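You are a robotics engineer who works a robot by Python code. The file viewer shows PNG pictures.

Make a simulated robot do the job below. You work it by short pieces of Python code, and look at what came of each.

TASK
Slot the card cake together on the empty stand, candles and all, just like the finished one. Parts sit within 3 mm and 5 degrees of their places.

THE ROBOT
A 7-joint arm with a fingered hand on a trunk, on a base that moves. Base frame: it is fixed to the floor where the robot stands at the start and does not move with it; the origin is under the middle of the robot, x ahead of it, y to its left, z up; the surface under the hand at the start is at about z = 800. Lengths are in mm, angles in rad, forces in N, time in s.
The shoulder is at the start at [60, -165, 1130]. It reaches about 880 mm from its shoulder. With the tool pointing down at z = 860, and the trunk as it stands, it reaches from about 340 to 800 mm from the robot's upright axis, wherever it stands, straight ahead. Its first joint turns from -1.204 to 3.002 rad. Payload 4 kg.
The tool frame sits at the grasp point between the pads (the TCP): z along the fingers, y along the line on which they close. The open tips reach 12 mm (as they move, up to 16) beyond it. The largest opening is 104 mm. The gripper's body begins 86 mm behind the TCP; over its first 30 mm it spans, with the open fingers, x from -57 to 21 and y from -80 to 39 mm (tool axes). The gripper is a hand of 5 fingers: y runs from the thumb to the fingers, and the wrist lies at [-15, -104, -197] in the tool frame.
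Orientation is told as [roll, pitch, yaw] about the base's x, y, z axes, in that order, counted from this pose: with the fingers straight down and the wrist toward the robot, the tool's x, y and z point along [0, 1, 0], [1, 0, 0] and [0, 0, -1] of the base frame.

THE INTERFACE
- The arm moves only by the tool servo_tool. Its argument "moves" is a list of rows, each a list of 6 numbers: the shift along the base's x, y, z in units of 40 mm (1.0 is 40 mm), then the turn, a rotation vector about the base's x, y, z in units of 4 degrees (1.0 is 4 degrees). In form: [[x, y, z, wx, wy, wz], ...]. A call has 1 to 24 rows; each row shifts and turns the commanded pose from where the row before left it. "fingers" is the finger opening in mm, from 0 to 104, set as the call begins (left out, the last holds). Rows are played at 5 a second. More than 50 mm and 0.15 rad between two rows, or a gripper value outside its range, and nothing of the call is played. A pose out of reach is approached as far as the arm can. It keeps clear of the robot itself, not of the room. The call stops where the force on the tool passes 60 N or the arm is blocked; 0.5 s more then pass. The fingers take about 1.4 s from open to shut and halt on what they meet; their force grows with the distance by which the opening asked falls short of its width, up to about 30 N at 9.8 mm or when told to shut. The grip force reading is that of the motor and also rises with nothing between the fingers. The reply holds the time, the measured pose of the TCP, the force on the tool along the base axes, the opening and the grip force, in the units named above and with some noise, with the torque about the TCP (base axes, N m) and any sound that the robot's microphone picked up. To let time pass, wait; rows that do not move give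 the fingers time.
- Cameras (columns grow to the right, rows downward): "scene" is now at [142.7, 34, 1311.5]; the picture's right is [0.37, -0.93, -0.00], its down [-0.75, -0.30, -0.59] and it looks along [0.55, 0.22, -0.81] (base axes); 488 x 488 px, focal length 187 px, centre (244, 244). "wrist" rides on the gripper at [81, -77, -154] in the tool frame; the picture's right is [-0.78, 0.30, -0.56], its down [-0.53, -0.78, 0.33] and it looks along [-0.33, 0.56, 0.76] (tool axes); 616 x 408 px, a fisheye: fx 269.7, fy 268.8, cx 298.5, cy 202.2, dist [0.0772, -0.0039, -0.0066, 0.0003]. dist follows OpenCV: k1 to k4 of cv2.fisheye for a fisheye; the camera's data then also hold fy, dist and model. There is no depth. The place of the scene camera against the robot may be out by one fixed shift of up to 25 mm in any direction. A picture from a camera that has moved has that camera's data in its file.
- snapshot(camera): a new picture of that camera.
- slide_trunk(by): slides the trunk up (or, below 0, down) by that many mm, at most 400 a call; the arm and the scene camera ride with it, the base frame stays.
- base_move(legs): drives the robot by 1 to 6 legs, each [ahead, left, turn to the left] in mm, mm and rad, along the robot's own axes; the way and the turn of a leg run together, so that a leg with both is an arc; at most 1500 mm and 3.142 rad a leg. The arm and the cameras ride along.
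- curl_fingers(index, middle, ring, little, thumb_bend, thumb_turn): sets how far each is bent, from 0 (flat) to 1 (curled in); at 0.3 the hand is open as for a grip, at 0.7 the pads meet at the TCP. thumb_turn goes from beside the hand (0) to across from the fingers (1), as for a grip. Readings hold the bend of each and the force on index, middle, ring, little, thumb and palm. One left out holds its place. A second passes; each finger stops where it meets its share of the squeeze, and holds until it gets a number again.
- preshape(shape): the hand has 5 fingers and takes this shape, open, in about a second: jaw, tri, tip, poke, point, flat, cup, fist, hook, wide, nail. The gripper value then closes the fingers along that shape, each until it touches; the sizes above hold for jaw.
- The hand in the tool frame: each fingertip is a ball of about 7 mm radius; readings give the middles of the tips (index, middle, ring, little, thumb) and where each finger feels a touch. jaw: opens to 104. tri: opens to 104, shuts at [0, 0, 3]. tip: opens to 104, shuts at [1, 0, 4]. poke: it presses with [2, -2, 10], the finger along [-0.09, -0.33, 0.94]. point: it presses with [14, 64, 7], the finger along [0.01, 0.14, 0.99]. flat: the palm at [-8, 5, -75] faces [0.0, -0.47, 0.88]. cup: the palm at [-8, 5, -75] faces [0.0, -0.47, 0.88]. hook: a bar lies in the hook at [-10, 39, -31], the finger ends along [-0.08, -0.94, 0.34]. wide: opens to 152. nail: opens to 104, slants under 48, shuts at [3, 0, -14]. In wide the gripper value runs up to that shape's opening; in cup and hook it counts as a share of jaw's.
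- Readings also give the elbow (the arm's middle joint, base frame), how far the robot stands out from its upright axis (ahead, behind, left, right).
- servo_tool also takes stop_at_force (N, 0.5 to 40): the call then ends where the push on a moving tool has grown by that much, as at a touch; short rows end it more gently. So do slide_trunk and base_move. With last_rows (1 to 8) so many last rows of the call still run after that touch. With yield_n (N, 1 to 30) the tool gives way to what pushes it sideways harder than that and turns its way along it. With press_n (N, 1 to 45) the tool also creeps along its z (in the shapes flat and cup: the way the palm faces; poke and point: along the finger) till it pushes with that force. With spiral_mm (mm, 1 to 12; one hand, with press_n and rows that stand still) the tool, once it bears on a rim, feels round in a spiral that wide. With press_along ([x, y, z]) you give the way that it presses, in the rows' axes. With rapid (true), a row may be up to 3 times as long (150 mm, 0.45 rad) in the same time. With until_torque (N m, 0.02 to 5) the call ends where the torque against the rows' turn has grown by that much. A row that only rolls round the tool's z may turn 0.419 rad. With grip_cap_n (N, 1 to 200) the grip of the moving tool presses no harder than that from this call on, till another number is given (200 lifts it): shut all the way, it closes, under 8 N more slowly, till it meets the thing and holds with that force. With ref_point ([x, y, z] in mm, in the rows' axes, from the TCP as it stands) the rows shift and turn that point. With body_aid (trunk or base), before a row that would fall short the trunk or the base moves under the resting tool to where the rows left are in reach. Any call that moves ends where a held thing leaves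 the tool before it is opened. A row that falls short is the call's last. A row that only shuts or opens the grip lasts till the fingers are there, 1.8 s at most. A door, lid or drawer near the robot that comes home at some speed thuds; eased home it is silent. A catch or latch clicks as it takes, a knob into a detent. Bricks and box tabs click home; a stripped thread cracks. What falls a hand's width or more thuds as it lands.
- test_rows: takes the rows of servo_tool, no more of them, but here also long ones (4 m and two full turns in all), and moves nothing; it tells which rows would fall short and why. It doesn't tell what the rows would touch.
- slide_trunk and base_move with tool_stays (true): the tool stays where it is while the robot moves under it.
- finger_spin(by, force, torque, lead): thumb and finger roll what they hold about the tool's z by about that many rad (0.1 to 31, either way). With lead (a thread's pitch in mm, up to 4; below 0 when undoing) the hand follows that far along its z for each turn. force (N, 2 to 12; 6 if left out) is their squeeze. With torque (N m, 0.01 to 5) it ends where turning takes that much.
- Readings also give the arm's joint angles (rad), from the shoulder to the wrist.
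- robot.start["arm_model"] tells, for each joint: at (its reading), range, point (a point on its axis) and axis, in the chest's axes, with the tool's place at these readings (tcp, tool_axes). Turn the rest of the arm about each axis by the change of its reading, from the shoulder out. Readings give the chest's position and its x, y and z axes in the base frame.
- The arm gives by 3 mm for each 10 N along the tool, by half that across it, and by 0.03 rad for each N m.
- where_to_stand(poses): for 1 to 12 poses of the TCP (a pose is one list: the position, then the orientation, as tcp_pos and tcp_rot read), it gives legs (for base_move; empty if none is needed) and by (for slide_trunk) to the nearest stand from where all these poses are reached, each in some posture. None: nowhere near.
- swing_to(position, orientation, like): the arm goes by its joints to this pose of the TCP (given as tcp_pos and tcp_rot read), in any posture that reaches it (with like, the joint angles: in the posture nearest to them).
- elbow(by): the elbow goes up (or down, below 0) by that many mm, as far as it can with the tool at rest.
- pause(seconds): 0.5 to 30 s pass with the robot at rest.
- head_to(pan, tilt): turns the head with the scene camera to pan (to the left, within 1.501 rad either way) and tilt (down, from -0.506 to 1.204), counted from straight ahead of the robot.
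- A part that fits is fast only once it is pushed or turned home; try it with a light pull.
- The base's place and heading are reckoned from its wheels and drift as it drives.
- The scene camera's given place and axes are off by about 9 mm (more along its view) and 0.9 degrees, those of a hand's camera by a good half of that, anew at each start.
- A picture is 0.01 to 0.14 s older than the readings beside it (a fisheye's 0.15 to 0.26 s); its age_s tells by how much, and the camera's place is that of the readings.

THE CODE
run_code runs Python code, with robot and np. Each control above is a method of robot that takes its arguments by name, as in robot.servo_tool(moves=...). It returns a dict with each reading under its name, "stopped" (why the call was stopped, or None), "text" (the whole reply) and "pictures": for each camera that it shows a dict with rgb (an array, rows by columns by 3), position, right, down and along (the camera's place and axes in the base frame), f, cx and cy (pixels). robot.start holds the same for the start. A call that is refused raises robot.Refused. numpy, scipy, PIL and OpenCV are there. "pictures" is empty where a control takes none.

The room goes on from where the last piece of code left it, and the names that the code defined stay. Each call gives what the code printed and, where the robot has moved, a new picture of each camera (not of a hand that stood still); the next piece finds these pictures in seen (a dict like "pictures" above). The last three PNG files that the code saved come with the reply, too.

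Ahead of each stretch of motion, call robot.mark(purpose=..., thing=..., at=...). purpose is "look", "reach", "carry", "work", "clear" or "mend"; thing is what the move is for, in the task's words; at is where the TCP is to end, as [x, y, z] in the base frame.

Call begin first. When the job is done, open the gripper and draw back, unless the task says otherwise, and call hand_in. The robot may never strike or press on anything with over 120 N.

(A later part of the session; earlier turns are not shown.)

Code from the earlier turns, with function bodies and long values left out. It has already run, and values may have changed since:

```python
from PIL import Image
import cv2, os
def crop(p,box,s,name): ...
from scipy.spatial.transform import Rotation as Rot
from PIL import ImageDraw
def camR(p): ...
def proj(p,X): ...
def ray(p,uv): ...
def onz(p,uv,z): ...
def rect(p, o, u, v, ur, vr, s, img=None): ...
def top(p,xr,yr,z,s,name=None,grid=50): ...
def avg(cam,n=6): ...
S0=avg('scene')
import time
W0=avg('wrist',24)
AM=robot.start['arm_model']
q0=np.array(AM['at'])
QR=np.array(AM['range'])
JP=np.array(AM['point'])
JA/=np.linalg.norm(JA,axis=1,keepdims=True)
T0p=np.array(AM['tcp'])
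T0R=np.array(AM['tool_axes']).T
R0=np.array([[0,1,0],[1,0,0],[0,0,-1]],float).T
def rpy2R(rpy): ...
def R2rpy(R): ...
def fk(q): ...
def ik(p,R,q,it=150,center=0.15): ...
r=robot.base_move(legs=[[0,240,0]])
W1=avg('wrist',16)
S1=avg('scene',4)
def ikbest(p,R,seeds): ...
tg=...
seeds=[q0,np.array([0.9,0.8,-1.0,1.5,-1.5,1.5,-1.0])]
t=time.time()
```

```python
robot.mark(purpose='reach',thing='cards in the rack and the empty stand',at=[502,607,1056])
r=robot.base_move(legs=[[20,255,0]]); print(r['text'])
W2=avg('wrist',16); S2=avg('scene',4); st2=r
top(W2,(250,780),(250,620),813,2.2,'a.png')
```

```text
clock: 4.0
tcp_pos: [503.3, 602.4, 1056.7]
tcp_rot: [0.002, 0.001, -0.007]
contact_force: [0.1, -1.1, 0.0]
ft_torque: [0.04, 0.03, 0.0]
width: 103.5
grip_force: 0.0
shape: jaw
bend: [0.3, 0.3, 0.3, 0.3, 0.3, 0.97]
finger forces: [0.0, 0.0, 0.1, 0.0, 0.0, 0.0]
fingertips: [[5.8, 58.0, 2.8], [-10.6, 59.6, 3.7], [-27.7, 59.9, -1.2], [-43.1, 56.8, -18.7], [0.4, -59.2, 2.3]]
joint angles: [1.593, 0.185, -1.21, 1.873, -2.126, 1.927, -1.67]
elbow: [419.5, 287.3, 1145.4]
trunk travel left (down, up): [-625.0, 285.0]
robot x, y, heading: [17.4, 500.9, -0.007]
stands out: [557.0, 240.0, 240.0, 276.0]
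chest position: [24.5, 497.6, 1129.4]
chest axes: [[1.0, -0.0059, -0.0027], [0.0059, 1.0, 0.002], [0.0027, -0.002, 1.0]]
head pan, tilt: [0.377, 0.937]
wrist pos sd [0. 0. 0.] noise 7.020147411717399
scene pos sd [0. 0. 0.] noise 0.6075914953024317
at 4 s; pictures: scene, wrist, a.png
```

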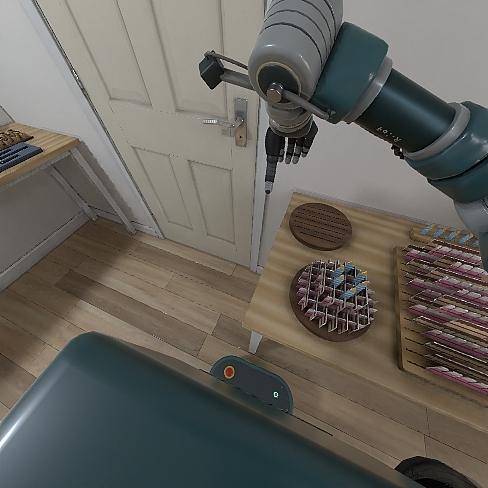

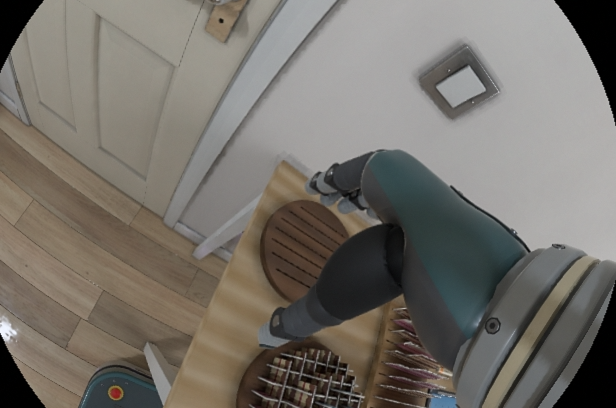

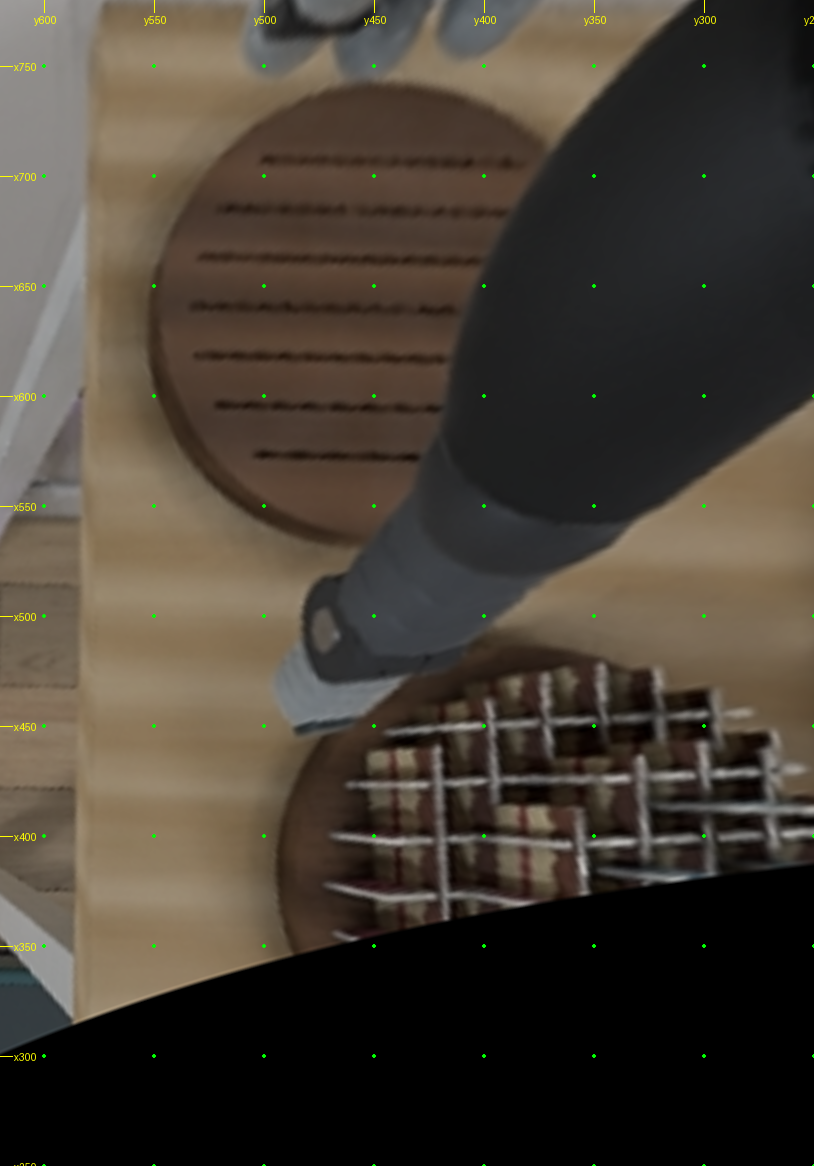

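```python
for W in (W0,W2):
    A=[a.astype(np.float32).mean(2) for a in W['all']]
    print([round(float(a.mean()),1) for a in A])
    print([tuple(np.round(cv2.phaseCorrelate(A[0],a)[0],2)) for a in A[1:8]])
LOG=[]
def note(r):
    global ST
    if 'tcp_pos' in r: ST=r; LOG.append({k:v for k,v in r.items() if k!='pictures'})
    return r
def brief(r):
    print('t',r['clock'],'stop',r['stopped'],'p',r['tcp_pos'],'rot',r['tcp_rot'],'F',r['contact_force'],'T',r['ft_torque'],'w',r['width'],'g',r['grip_force'],'ff',r['finger forces'])
def rows_between(p0,Ra,p1,Rb,n,ease=True):
    s=np.linspace(0,1,n+1)
    if ease and n>2: s=0.5*s+0.5*(3*s**2-2*s**3)
    w=Rot.from_matrix(Rb@Ra.T).as_rotvec()
    return [list(np.r_[(np.array(p1)-p0)*d/40,np.degrees(w)*d/4]) for d in np.diff(s)]
robot.mark(purpose='look',thing='rack and empty stand',at=[503,602,1056])
r=note(robot.head_to(pan=-0.5,tilt=0.85)); brief(r)
S3=avg('scene',3)
robot.mark(purpose='reach',thing='first pink card',at=[295,120,950])
r=note(robot.preshape(shape='tri')); print(r['text'])
p0=np.array(r['tcp_pos']); Ra=rpy2R(r['tcp_rot'])
rows=rows_between(p0,Ra,[560,400,1000],rpy2R([0,0,0]),6,False)+rows_between(np.array([560,400,1000]),rpy2R([0,0,0]),[400,120,960],rpy2R([0,0,0]),8,False)+rows_between(np.array([400,120,960]),rpy2R([0,0,0]),[295,120,930],rpy2R([0,0,0]),4,False)+rows_between(np.array([295,120,930]),rpy2R([0,0,0]),[295,120,840],rpy2R([0,0,0]),3,False)
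print(robot.test_rows(moves=rows)['text'])
crop(S3,(100,100,400,400),4,'a.png')
```

```text
[107.6, 99.5, 102.6, 105.8, 106.4, 106.2, 111.6, 109.0, 115.3, 110.3, 112.7, 113.0, 105.2, 102.9, 102.0, 99.3, 110.6, 102.0, 101.0, 108.0, 100.5, 104.7, 108.7, 97.0]
[(np.float64(0.5), np.float64(-0.01)), (np.float64(0.5), np.float64(-0.0)), (np.float64(0.5), np.float64(-0.01)), (np.float64(0.5), np.float64(-0.0)), (np.float64(0.51), np.float64(-0.0)), (np.float64(0.5), np.float64(-0.0)), (np.float64(0.5), np.float64(-0.01))]
[115.7, 114.7, 102.5, 122.9, 115.6, 110.6, 120.1, 119.9, 122.7, 104.2, 105.7, 120.1, 113.2, 120.8, 119.3, 127.6]
[(np.float64(0.5), np.float64(0.01)), (np.float64(0.5), np.float64(0.0)), (np.float64(0.51), np.float64(0.01)), (np.float64(0.51), np.float64(-0.0)), (np.float64(0.5), np.float64(0.0)), (np.float64(0.51), np.float64(-0.0)), (np.float64(0.51), np.float64(0.0))]
t 5.6 stop None p [502.9, 602.7, 1055.0] rot [0.001, 0.001, -0.007] F [-0.4, 0.5, 0.2] T [-0.02, 0.02, 0.0] w 103.5 g 0.2 ff [0.1, 0.0, 0.1, 0.1, 0.0, 0.1]
scene pos sd [0. 0. 0.] noise 0.5417656635828106
clock: 6.5
tcp_pos: [502.8, 602.7, 1055.0]
tcp_rot: [0.001, 0.001, -0.007]
contact_force: [-0.4, 0.2, 0.2]
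ft_torque: [-0.01, 0.01, 0.02]
width: 101.9
grip_force: 0.0
shape: tri
bend: [0.31, 0.3, 0.94, 0.93, 0.3, 0.97]
finger forces: [0.0, 0.1, 0.1, 0.0, 0.0, 0.0]
fingertips: [[8.4, 57.4, 2.6], [-9.0, 59.6, 4.2], [-25.1, -8.0, -52.9], [-37.2, -8.1, -56.5], [-0.3, -59.9, 2.4]]
joint angles: [1.592, 0.183, -1.21, 1.873, -2.126, 1.927, -1.669]
elbow: [419.5, 287.3, 1145.4]
trunk travel left (down, up): [-625.0, 285.0]
robot x, y, heading: [17.4, 500.9, -0.007]
stands out: [557.0, 240.0, 240.0, 275.0]
chest position: [25.9, 500.5, 1129.6]
chest axes: [[1.0, -0.0059, -0.0028], [0.0059, 1.0, 0.001], [0.0028, -0.001, 1.0]]
head pan, tilt: [-0.497, 0.85]
every row is in reach
fingertips at the last pose, as now bent (base frame): [[353.0, 129.0, 838.0], [354.0, 112.0, 837.0], [287.0, 96.0, 894.0], [286.0, 84.0, 898.0], [235.0, 121.0, 839.0]]
at 7 s; pictures: scene, wrist, a.png
```

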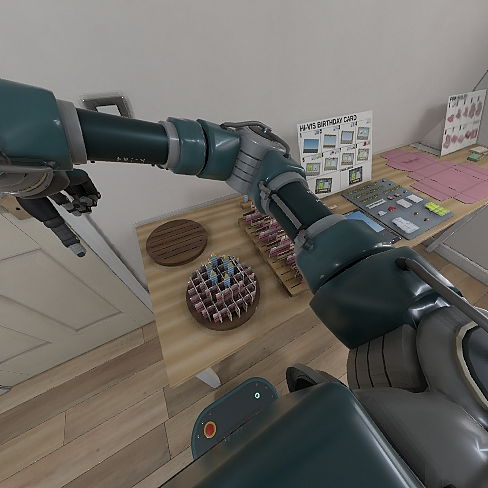

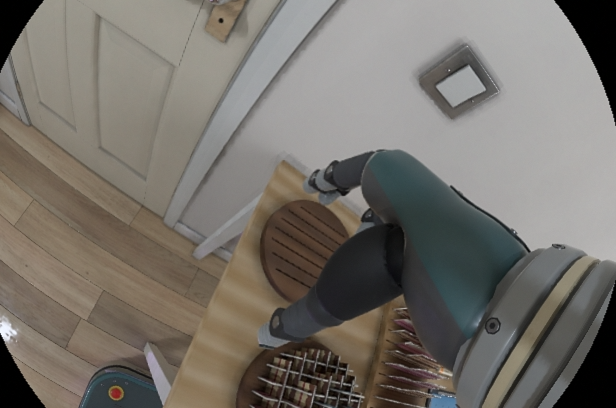

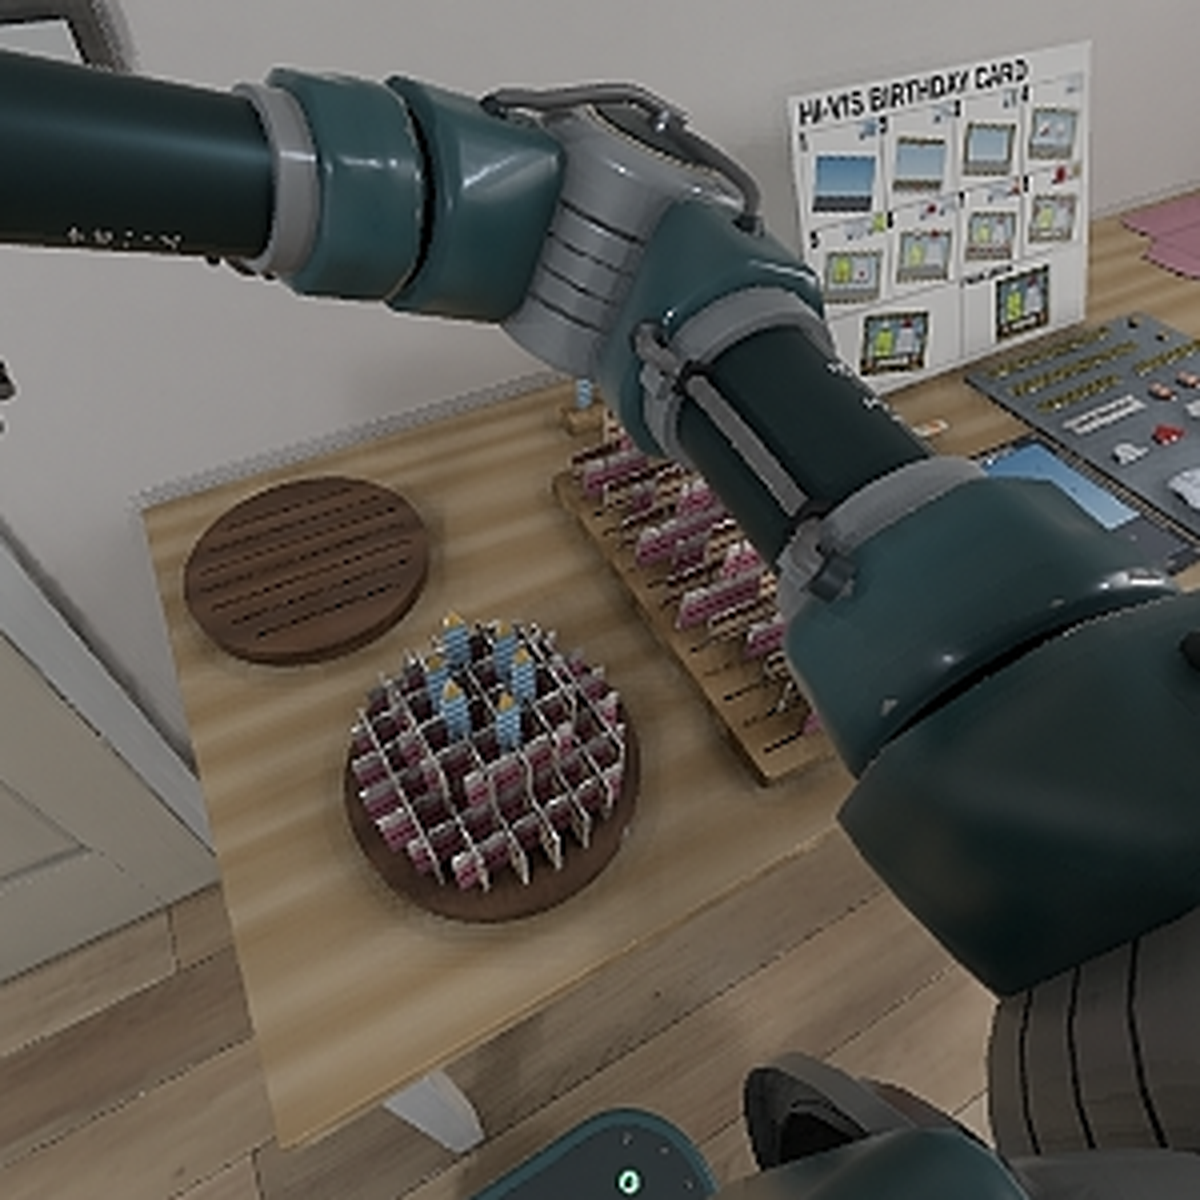

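```python
from scipy.interpolate import PchipInterpolator
from scipy.ndimage import gaussian_filter1d
def cur(): return np.array(ST['tcp_pos'],float),rpy2R(ST['tcp_rot'])
def plan(way,Rb,p0=None,Ra=None,step=42,rstep=0.125,rspan=(0,1),rnd=18,nmin=2):
    if p0 is None: p0,Ra=cur()
    pts=np.array([p0]+[np.array(w,float) for w in way]); seg=np.linalg.norm(np.diff(pts,axis=0),axis=1); L=max(seg.sum(),1e-6); s=np.r_[0,np.cumsum(seg+1e-9)]
    N=400; u=np.linspace(0,s[-1],N+1); C=np.stack([np.interp(u,s,pts[:,k]) for k in range(3)],1)
    if len(way)>1 and rnd>0:
        ext=np.vstack([2*C[0]-C[:0:-1],C,2*C[-1]-C[-2::-1]]); C=gaussian_filter1d(ext,rnd/L*N,axis=0)[N:2*N+1]
    w=Rot.from_matrix(Rb@Ra.T).as_rotvec(); f=np.clip((np.linspace(0,1,N+1)-rspan[0])/(rspan[1]-rspan[0]),0,1)
    cost=np.r_[0,np.cumsum(np.maximum(np.linalg.norm(np.diff(C,axis=0),axis=1)/step,np.diff(f)*np.linalg.norm(w)/rstep)+1e-9)]
    n=min(24,max(nmin,int(np.ceil(cost[-1]*1.15+0.5))))
    t=np.linspace(0,1,n+1)
    if n>2:
        v=np.minimum(1,np.minimum(np.arange(n)+0.5,n-np.arange(n)-0.5)/1.3); t=np.r_[0,np.cumsum(v)]/v.sum()
    ii=np.interp(t*cost[-1],cost,np.arange(N+1)); Pp=np.stack([np.interp(ii,np.arange(N+1),C[:,k]) for k in range(3)],1); ff=np.interp(ii,np.arange(N+1),f)
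    return [list(map(float,np.r_[(Pp[i+1]-Pp[i])/40,np.degrees(w)*(ff[i+1]-ff[i])/4])) for i in range(n)]
def go(way,R,fingers=None,show=True,kw={},**k):
    rows=plan(way,R,**k); a=dict(kw)
    if fingers is not None: a['fingers']=fingers
    r=note(robot.servo_tool(moves=rows,**a))
    if show: brief(r)
    return r
def shot(n=10):
    ps=[robot.snapshot(camera='wrist')['pictures']['wrist'] for _ in range(n)]
    A=np.array([q['rgb'] for q in ps],np.float32); m=A.mean((1,2,3)); A*=(m.mean()/m)[:,None,None,None]
    p=dict(ps[-1]); p['f32']=A.mean(0); p['rgb']=np.clip(np.round(p['f32']),0,255).astype(np.uint8)
    p['st']={k:v for k,v in ST.items() if k!='pictures'}; p['id']=len(VIEWS); VIEWS.append(p)
    return p
VIEWS=[]
robot.mark(purpose='reach',thing='first pink card',at=[295,120,950])
r=go([[575,385,975]],rpy2R([0,0,0]),fingers=12); print(r['text'])
V0=shot(); print(V0['position'],r['pictures']['wrist']['position'] if 'wrist' in r['pictures'] else None)
crop(V0,(100,80,420,408),3.5,'a.png')
```

```text
t 9.2 stop None p [576.8, 385.4, 975.7] rot [-0.002, -0.001, 0.005] F [-0.1, 0.6, 0.6] T [-0.02, -0.01, 0.01] w 11.9 g 0.1 ff [0.1, 0.1, 0.0, 0.1, 0.1, 0.0]
clock: 9.2
tcp_pos: [576.8, 385.4, 975.7]
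tcp_rot: [-0.002, -0.001, 0.005]
contact_force: [-0.1, 0.6, 0.6]
ft_torque: [-0.02, -0.01, 0.01]
width: 11.9
grip_force: 0.1
shape: tri
bend: [0.65, 0.66, 0.95, 0.96, 0.65, 1.0]
finger forces: [0.1, 0.1, 0.0, 0.1, 0.1, 0.0]
fingertips: [[8.8, 12.3, 3.1], [-7.9, 12.7, 4.0], [-24.6, -5.9, -54.7], [-35.9, -7.9, -61.0], [0.6, -13.7, 2.6]]
joint angles: [1.566, 0.84, -1.395, 1.99, -2.093, 1.452, -2.009]
elbow: [323.0, 92.3, 1125.5]
joints allow a turn about the tool's z of: [5.411, -0.698]
trunk travel left (down, up): [-625.0, 285.0]
robot x, y, heading: [17.4, 500.9, -0.007]
stands out: [608.0, 240.0, 240.0, 476.0]
chest position: [26.2, 496.5, 1119.9]
chest axes: [[1.0, -0.0059, -0.0026], [0.0059, 1.0, 0.0026], [0.0026, -0.0026, 1.0]]
head pan, tilt: [-0.497, 0.85]
[ 498.6  466.3 1130.5] None
at 9 s; pictures: scene, wrist, a.png
```

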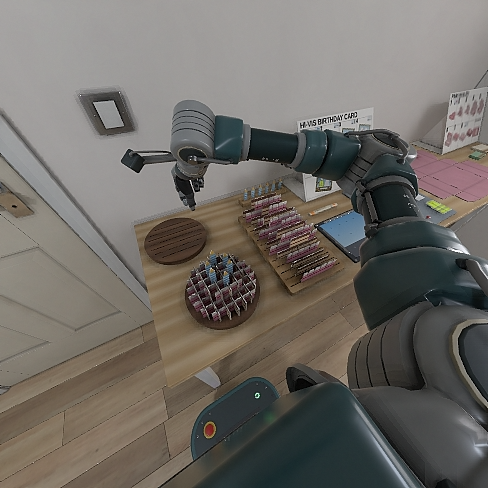

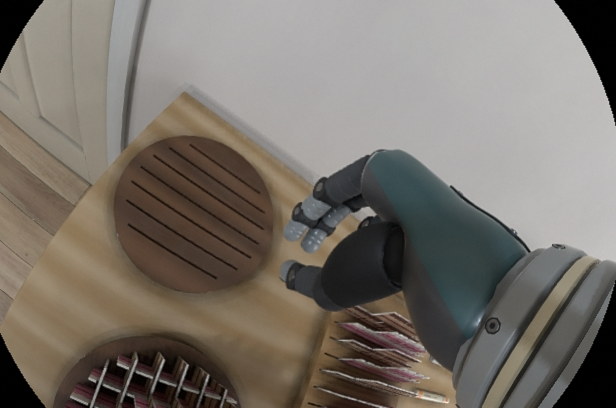

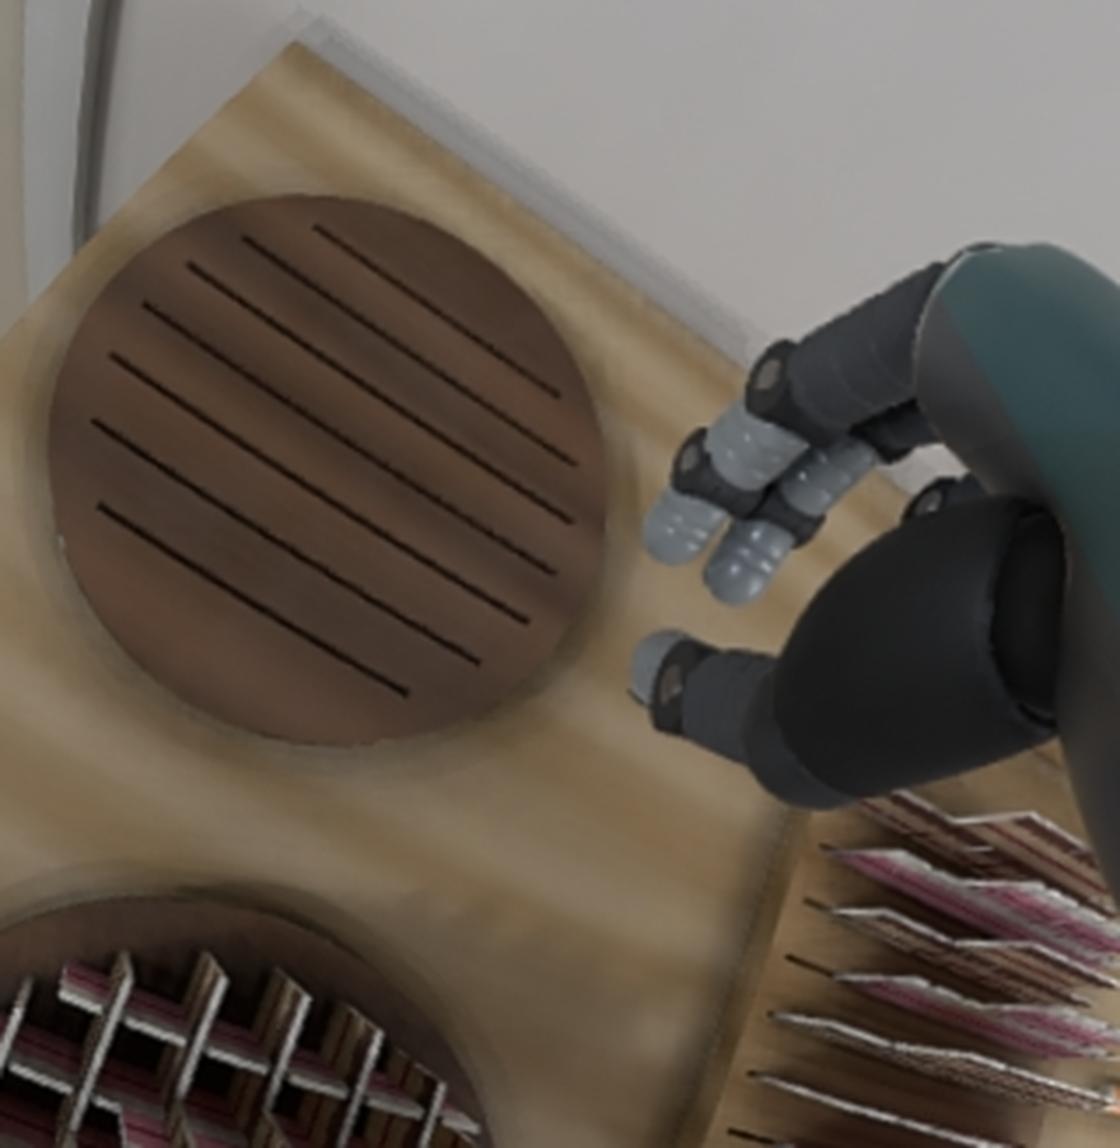

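```python
CT=np.array([81.,-77,-154])
def toolcam(p):
    R=rpy2R(p['st']['tcp_rot']); t=np.array(p['st']['tcp_pos'])
    return R.T@(p['position']-t), camR(p)@R
print(toolcam(V0))
def intool(p):
    c,Rc=toolcam(p); q=dict(p); q['position']=c; q['right'],q['down'],q['along']=Rc; return q
def side(p,x,name,s=7,yr=(-75,65),zr=(-90,25)):
    q=intool(p); im=Image.fromarray(rect(q,[x,0,0],[0,1,0],[0,0,-1],yr,(-zr[1],-zr[0]),s)); d=ImageDraw.Draw(im)
    for y in range(-70,61,10):
        for z in range(-90,21,10):
            c=(y-yr[0])*s; r=(z-zr[0])*s; d.ellipse([c-1.5,r-1.5,c+1.5,r+1.5],fill=(0,255,0))
        d.text(((y-yr[0])*s,2),str(y),fill=(255,255,0))
    for z in range(-90,21,10): d.text((2,(z-zr[0])*s),str(z),fill=(255,255,0))
    for t in p['st']['fingertips']:
        if abs(t[0]-x)<3:
            c=(t[1]-yr[0])*s; r=(t[2]-zr[0])*s; d.ellipse([c-7*s,r-7*s,c+7*s,r+7*s],outline=(255,0,0))
    im.save(name)
side(V0,8.8,'a.png'); side(V0,0.6,'b.png')
im=crop(V0,(260,170,380,320),8,'c.png'); d=ImageDraw.Draw(im); q=intool(V0)
for t in V0['st']['fingertips']:
    u=proj(q,np.array(t)); rr=7*270/np.linalg.norm(np.array(t)-q['position'])*8; c=(u-[260,170]+0.5)*8
    d.ellipse([c[0]-rr,c[1]-rr,c[0]+rr,c[1]+rr],outline=(255,0,0))
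im.save('c.png')
```

```text
(array([  80.98,  -77.64, -155.04]), array([[-0.78,  0.29, -0.56],
       [-0.53, -0.78,  0.33],
       [-0.34,  0.55,  0.76]]))
at 9 s; pictures: a.png, b.png, c.png
```

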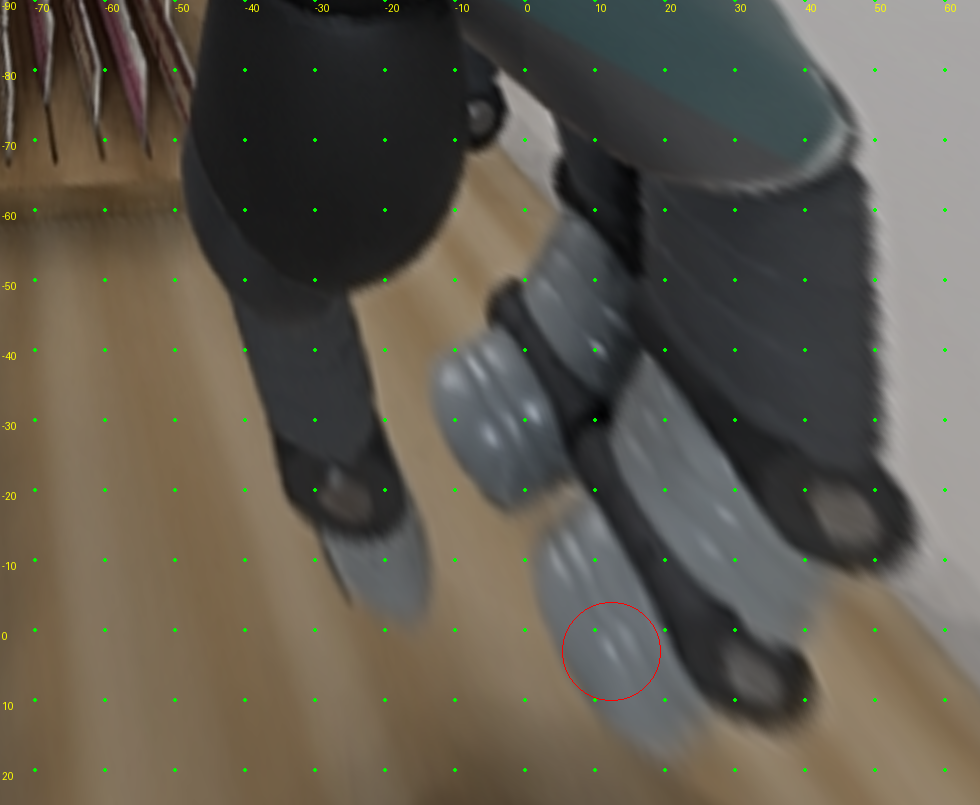

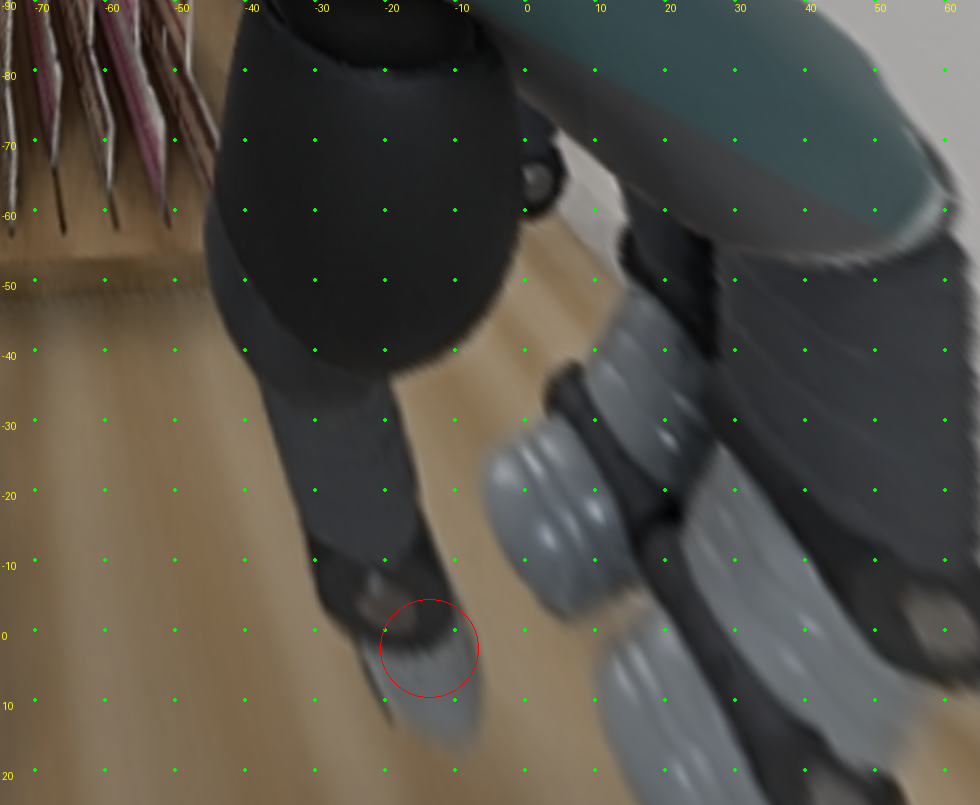

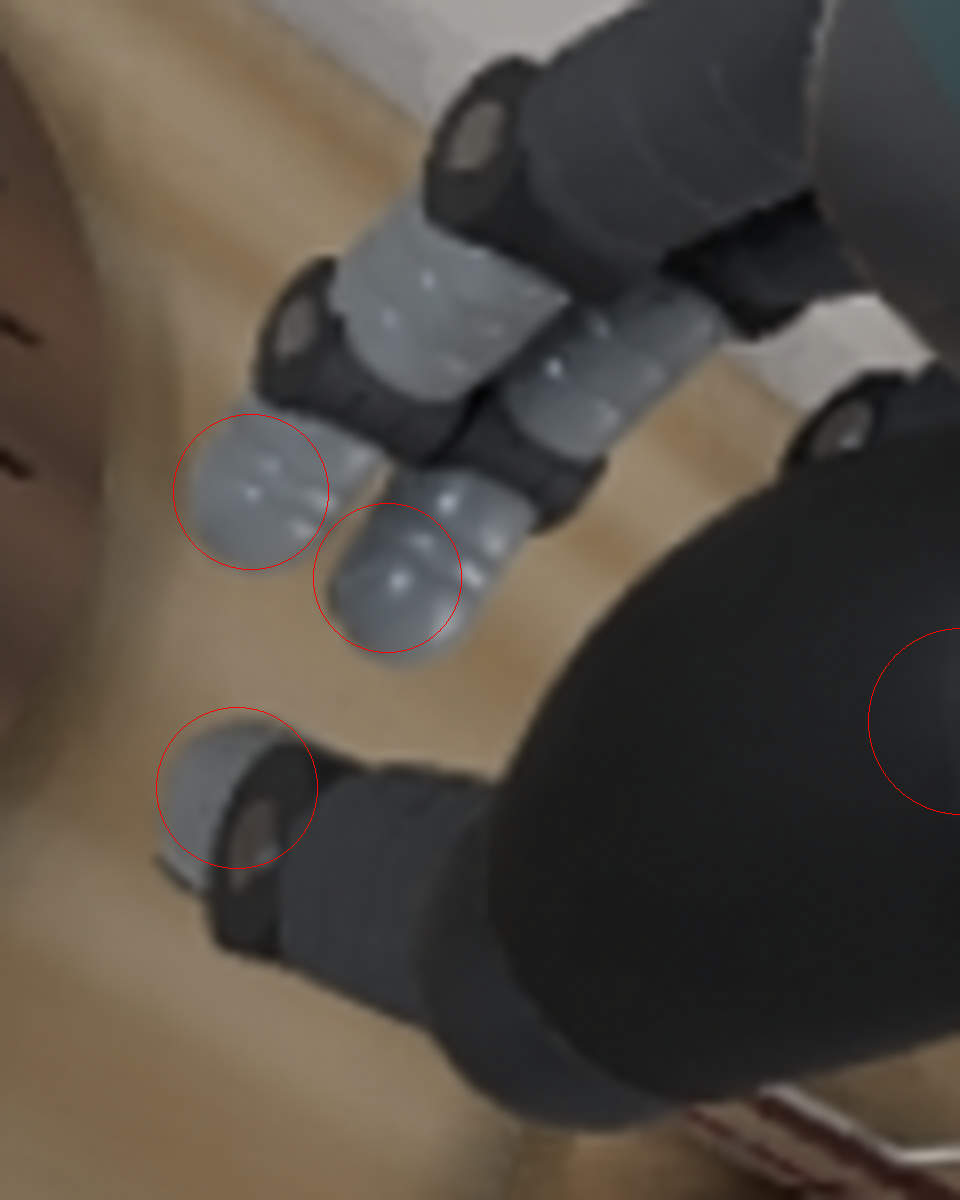

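```python
robot.mark(purpose='reach',thing='first pink card',at=[295,120,900])
r=go([[470,110,960]],rpy2R([0,0,0]),fingers=9); V1=shot(); 
print(r['joint angles'],r['elbow'],r['chest position'],r['fingertips'])
top(V1,(250,780),(-80,300),813,2.2,'a.png')
print(toolcam(V1))
```

```text
t 11.4 stop None p [469.4, 110.6, 959.8] rot [0.001, -0.004, -0.004] F [0.2, 0.3, 0.5] T [0.0, 0.0, 0.01] w 9.3 g 0.1 ff [0.1, 0.0, 0.0, 0.1, 0.1, 0.1]
[1.426, 1.679, -1.332, 2.08, -1.791, 1.052, -2.674] [63.8, -5.5, 1134.6] [23.4, 495.9, 1126.6] [[9.2, 11.6, 3.8], [-7.6, 11.0, 4.8], [-24.6, -5.9, -54.7], [-37.5, -8.2, -62.0], [-0.4, -13.4, 3.4]]
(array([  82.05,  -76.41, -154.22]), array([[-0.78,  0.3 , -0.56],
       [-0.54, -0.78,  0.33],
       [-0.33,  0.56,  0.76]]))
at 11 s; pictures: scene, wrist, a.png
```

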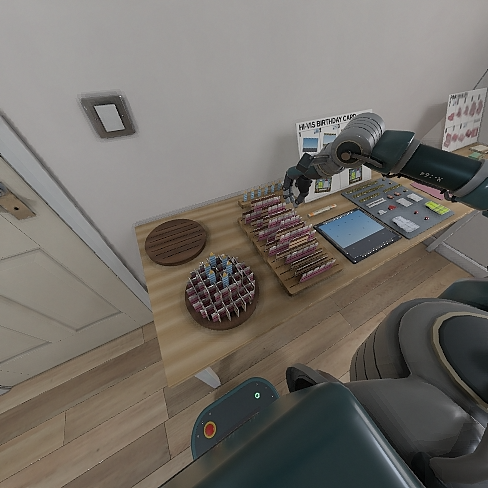

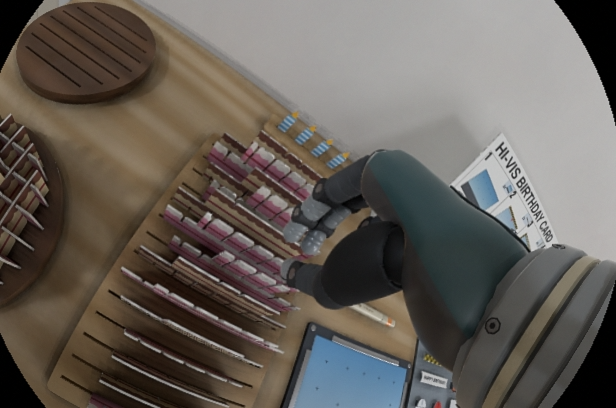

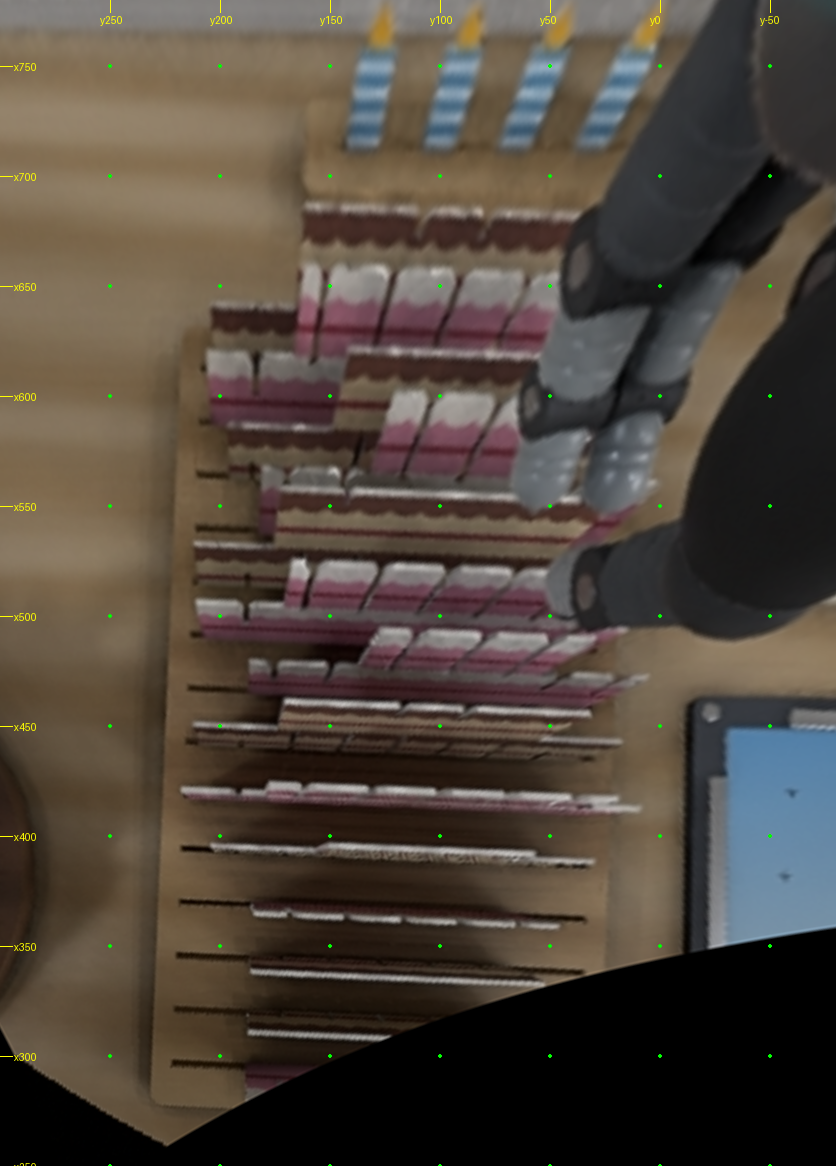

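```python
r=go([[360,120,930],[295,122,885]],rpy2R([0,0,-0.02])); V2=shot(16); 
print(r['text'])
crop(V2,(100,60,460,408),3.3,'a.png')
print(toolcam(V2))
```

```text
t 13.6 stop None p [295.8, 124.7, 888.5] rot [0.001, 0.004, -0.019] F [-0.4, -1.2, 0.0] T [-0.01, 0.0, 0.01] w 9.3 g 0.0 ff [0.1, 0.0, 0.0, 0.0, 0.1, 0.0]
clock: 13.6
tcp_pos: [295.8, 124.7, 888.5]
tcp_rot: [0.001, 0.004, -0.019]
contact_force: [-0.4, -1.2, 0.0]
ft_torque: [-0.01, 0.0, 0.01]
width: 9.3
grip_force: 0.0
shape: tri
bend: [0.66, 0.67, 0.95, 0.96, 0.66, 1.0]
finger forces: [0.1, 0.0, 0.0, 0.0, 0.1, 0.0]
fingertips: [[9.2, 11.6, 3.8], [-7.6, 11.0, 4.8], [-24.6, -5.9, -54.7], [-37.5, -8.2, -62.0], [-0.4, -13.4, 3.4]]
joint angles: [1.422, 2.246, -1.698, 2.487, -1.948, 0.74, -2.751]
elbow: [-116.2, 56.4, 1157.3]
joints allow a turn about the tool's z of: [0.0, 0.0]
trunk travel left (down, up): [-624.0, 286.0]
robot x, y, heading: [17.4, 500.9, -0.007]
stands out: [327.0, 240.0, 240.0, 513.0]
chest position: [22.6, 496.7, 1133.8]
chest axes: [[1.0, -0.0059, 0.0003], [0.0059, 1.0, 0.0037], [-0.0003, -0.0037, 1.0]]
head pan, tilt: [-0.497, 0.85]
(array([  80.2 ,  -77.65, -153.21]), array([[-0.78,  0.3 , -0.56],
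       [-0.53, -0.78,  0.33],
       [-0.33,  0.56,  0.76]]))
at 14 s; pictures: scene, wrist, a.png
```

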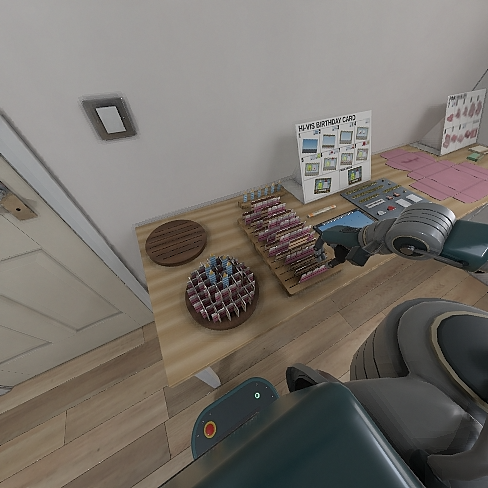

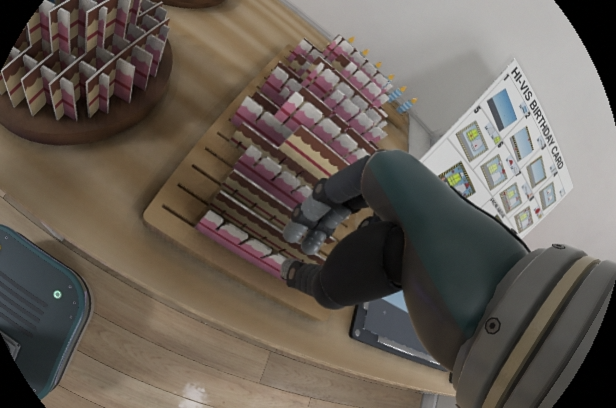

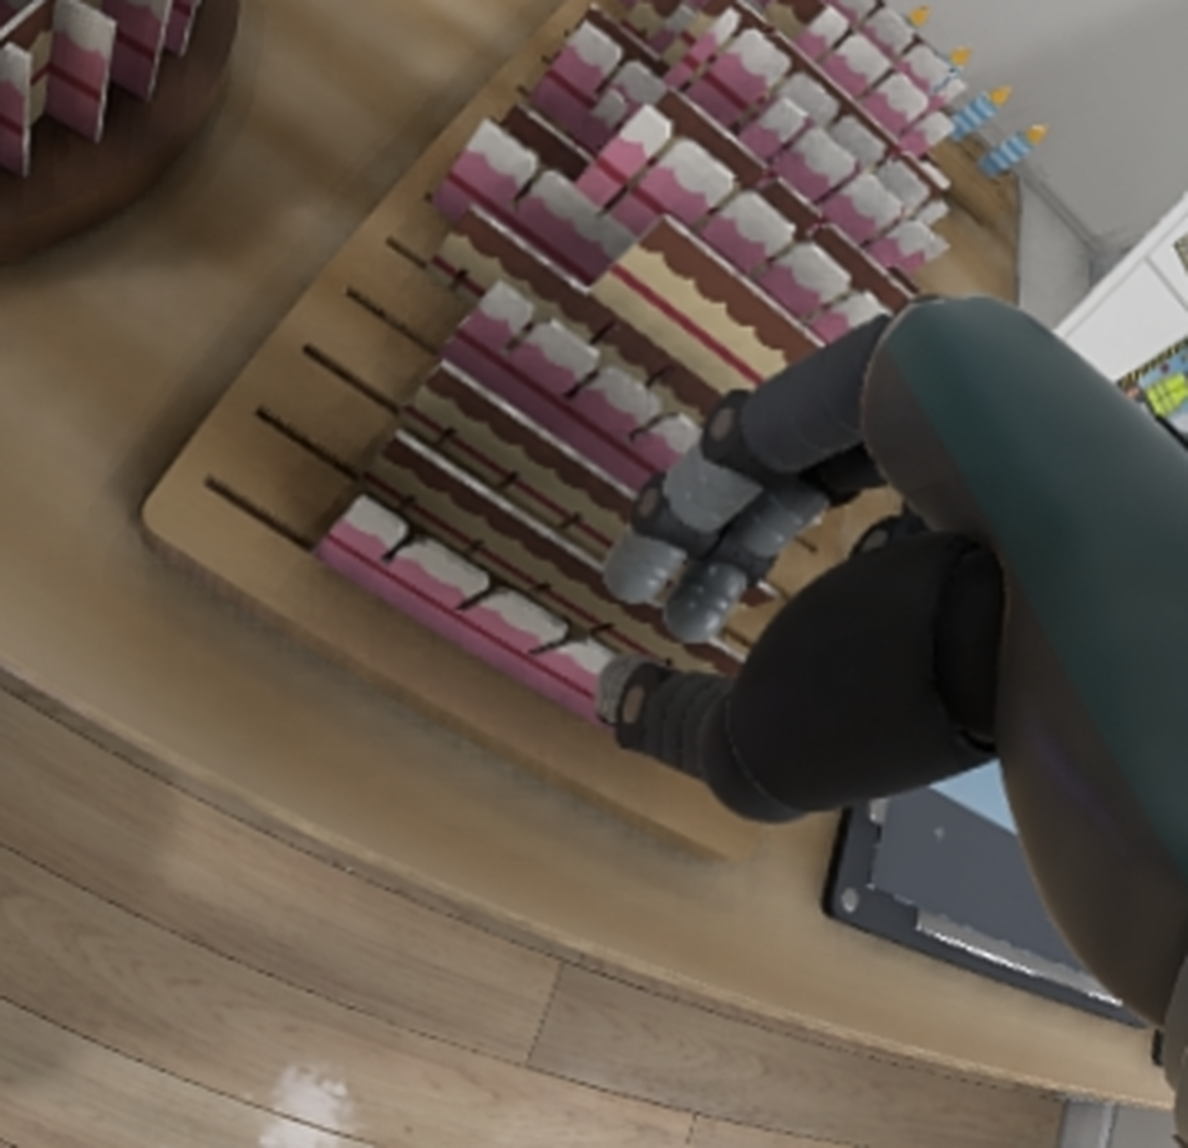

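```python
from scipy.ndimage import map_coordinates
from scipy.optimize import least_squares
W0['st']={k:v for k,v in robot.start.items() if k!='pictures'}
# hand mask (open and narrow)
def polymask(pts):
    m=np.zeros((408,616),np.uint8); cv2.fillPoly(m,[np.array(pts,np.int32)],1); return m>0
HM=polymask([(279,228),(289,205),(312,178),(368,146),(405,146),(470,190),(530,243),(616,243),(616,408),(450,408),(450,372),(420,345),(400,296),(345,314),(322,314),(308,298),(282,290),(275,268),(283,256),(300,258),(298,246),(283,243)])
HMo=polymask([(300,185),(312,168),(368,146),(405,146),(470,190),(530,243),(616,243),(616,408),(450,408),(450,372),(420,345),(400,298),(320,335),(262,352),(254,330),(272,305),(305,288),(325,250),(350,230),(335,212),(318,205)])
yy,xx=np.mgrid[:408,:616]; OUT=(np.hypot(xx-298.5,yy-202.2)>312)|(xx<3)|(yy<3)|(xx>612)|(yy>404)
def lin(p):
    if 'lin' not in p: p['lin']=p['f32'].astype(np.float64)
    return p['lin']
def gray(p):
    if 'g' not in p: p['g']=lin(p).mean(2)
    return p['g']
def masked(p,uv):
    m=OUT|(HMo if p.get('open') else HM); u=np.round(uv).astype(int); ok=(u[...,0]>=0)&(u[...,0]<616)&(u[...,1]>=0)&(u[...,1]<408)
    return ~ok|m[np.clip(u[...,1],0,407),np.clip(u[...,0],0,615)]
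for W in (W0,W1,W2): W['open']=True
def samp(img,uv): return map_coordinates(img,[uv[...,1],uv[...,0]],order=3,mode='nearest',prefilter=True)
from scipy.ndimage import spline_filter
def sampler(p,key='g',fn=None):
    k='sp_'+key
    if k not in p: p[k]=spline_filter(gray(p) if fn is None else fn(lin(p)),3)
    return lambda uv: map_coordinates(p[k],[uv[...,1],uv[...,0]],order=3,mode='nearest',prefilter=False)
def ridge(p,c,A,B,n,rng=3,sign=-1,hw=2.2,minc=8,key='g',fn=None):
    # p picture, c corrected camera; returns measured pixel, param t
    S=sampler(p,key,fn); t=(np.arange(n)+0.5)/n; X=A+(B-A)*t[:,None]; uv=proj(c,X); tg=proj(c,X+(B-A)/np.linalg.norm(B-A))-uv; tg/=np.linalg.norm(tg,axis=1,keepdims=True); nr=np.stack([-tg[:,1],tg[:,0]],1)
    o=np.arange(-rng-hw-0.5,rng+hw+0.51,0.1); a=np.linspace(-2,2,5); k=int(round(hw/0.1))
    G=S(uv[:,None,None,:]+o[None,:,None,None]*nr[:,None,None,:]+a[None,None,:,None]*tg[:,None,None,:]).mean(2)*sign
    G=gaussian_filter1d(G,4,axis=1); D=G[:,k:-k]-0.5*(G[:,:-2*k]+G[:,2*k:]); Dm=G[:,k:-k]-np.maximum(G[:,:-2*k],G[:,2*k:]); oo=o[k:-k]
    out=[]
    for i in range(n):
        j=np.argmax(D[i])
        if j<2 or j>len(oo)-3 or Dm[i,j]<minc or masked(p,uv[i]): continue
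        dj=0.5*(D[i,j-1]-D[i,j+1])/(D[i,j-1]-2*D[i,j]+D[i,j+1]); out.append((t[i],*(uv[i]+(oo[j]+0.1*dj)*nr[i]),*nr[i]))
    return np.array(out).reshape(-1,5)
def endpt(p,c,E,dirv,rng=4,sign=-1,minc=8):
    # end of a thin line at E, dirv points outward
    S=sampler(p); uv=proj(c,E); tg=proj(c,E+dirv)-uv; tg/=np.linalg.norm(tg); nr=np.array([-tg[1],tg[0]])
    if masked(p,uv): return None
    o=np.arange(-rng-4,rng+4.01,0.1); P_=uv+o[:,None]*tg
    G=sign*(sum(S(P_+a*nr) for a in (-0.7,0,0.7))/3-0.5*(S(P_+3*nr)+S(P_-3*nr)))
    D=-gaussian_filter1d(G,9,order=1); D[:35]=0; D[-35:]=0; j=np.argmax(D)
    if G[max(j-25,0)]-G[min(j+25,len(o)-1)]<minc or j<=35 or j>=len(o)-36: return None
    return np.r_[uv+o[j]*tg,tg]
def corr(p,m,d=None,base=None):
    # m: mount error (rotvec in camera axes, shift in camera axes); d: view error; base: planar base error
    Rc=camR(p); U,_,Vt=np.linalg.svd(Rc); Rc=U@Vt; pos=p['position']+Rc.T@m[3:6]; Rc=Rot.from_rotvec(m[:3]).as_matrix()@Rc
    if d is not None:
        Rd=Rot.from_rotvec(d[:3]).as_matrix(); t=np.array(p['st']['tcp_pos']) if 'st' in p else pos; pos=t+Rd@(pos-t)+d[3:6]; Rc=Rc@Rd.T
    q={k:p[k] for k in ('f','fy','cx','cy','dist','model')}; q['position']=pos; q['right'],q['down'],q['along']=Rc; q['rgb']=p['rgb']; return q
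def frame(x,y,z,a): return np.array([x,y,z],float),np.array([np.cos(a),np.sin(a),0]),np.array([-np.sin(a),np.cos(a),0])
EZ=np.array([0,0,1.])
def st_line(s,i):
    o,ex,ey=frame(*s[:4]); c=o+ex*s[4]*i; L=s[5+abs(i)]; return c-ey*L/2,c+ey*L/2
def rk_line(s,i):
    o,ex,ey=frame(*s[:4]); c=o+ex*s[4]*i; return c-ey*s[5]/2,c+ey*s[5]/2
ST0=np.array([637,448,813,-0.016,22.5,178,173,155,118.]); RK0=np.array([292,128,812,-0.04,24.6,186.])
def overlay(p,c,segs,box,s,name,col=(0,255,0)):
    im=crop(p,box,s,name); d=ImageDraw.Draw(im)
    for A,B in segs:
        uv=(proj(c,A+(B-A)*np.linspace(0,1,12)[:,None])-box[:2]+0.5)*s; d.line([tuple(u) for u in uv],fill=col)
    im.save(name)
segs=[st_line(ST0,i) for i in range(-3,4)]+[rk_line(RK0,i) for i in range(14)]
for p,n in ((V0,'a.png'),(V1,'b.png'),(V2,'c.png')): overlay(p,corr(p,np.zeros(6)),segs,(0,0,420,408),2.6,n)
```

```text
at 14 s; pictures: a.png, b.png, c.png
```

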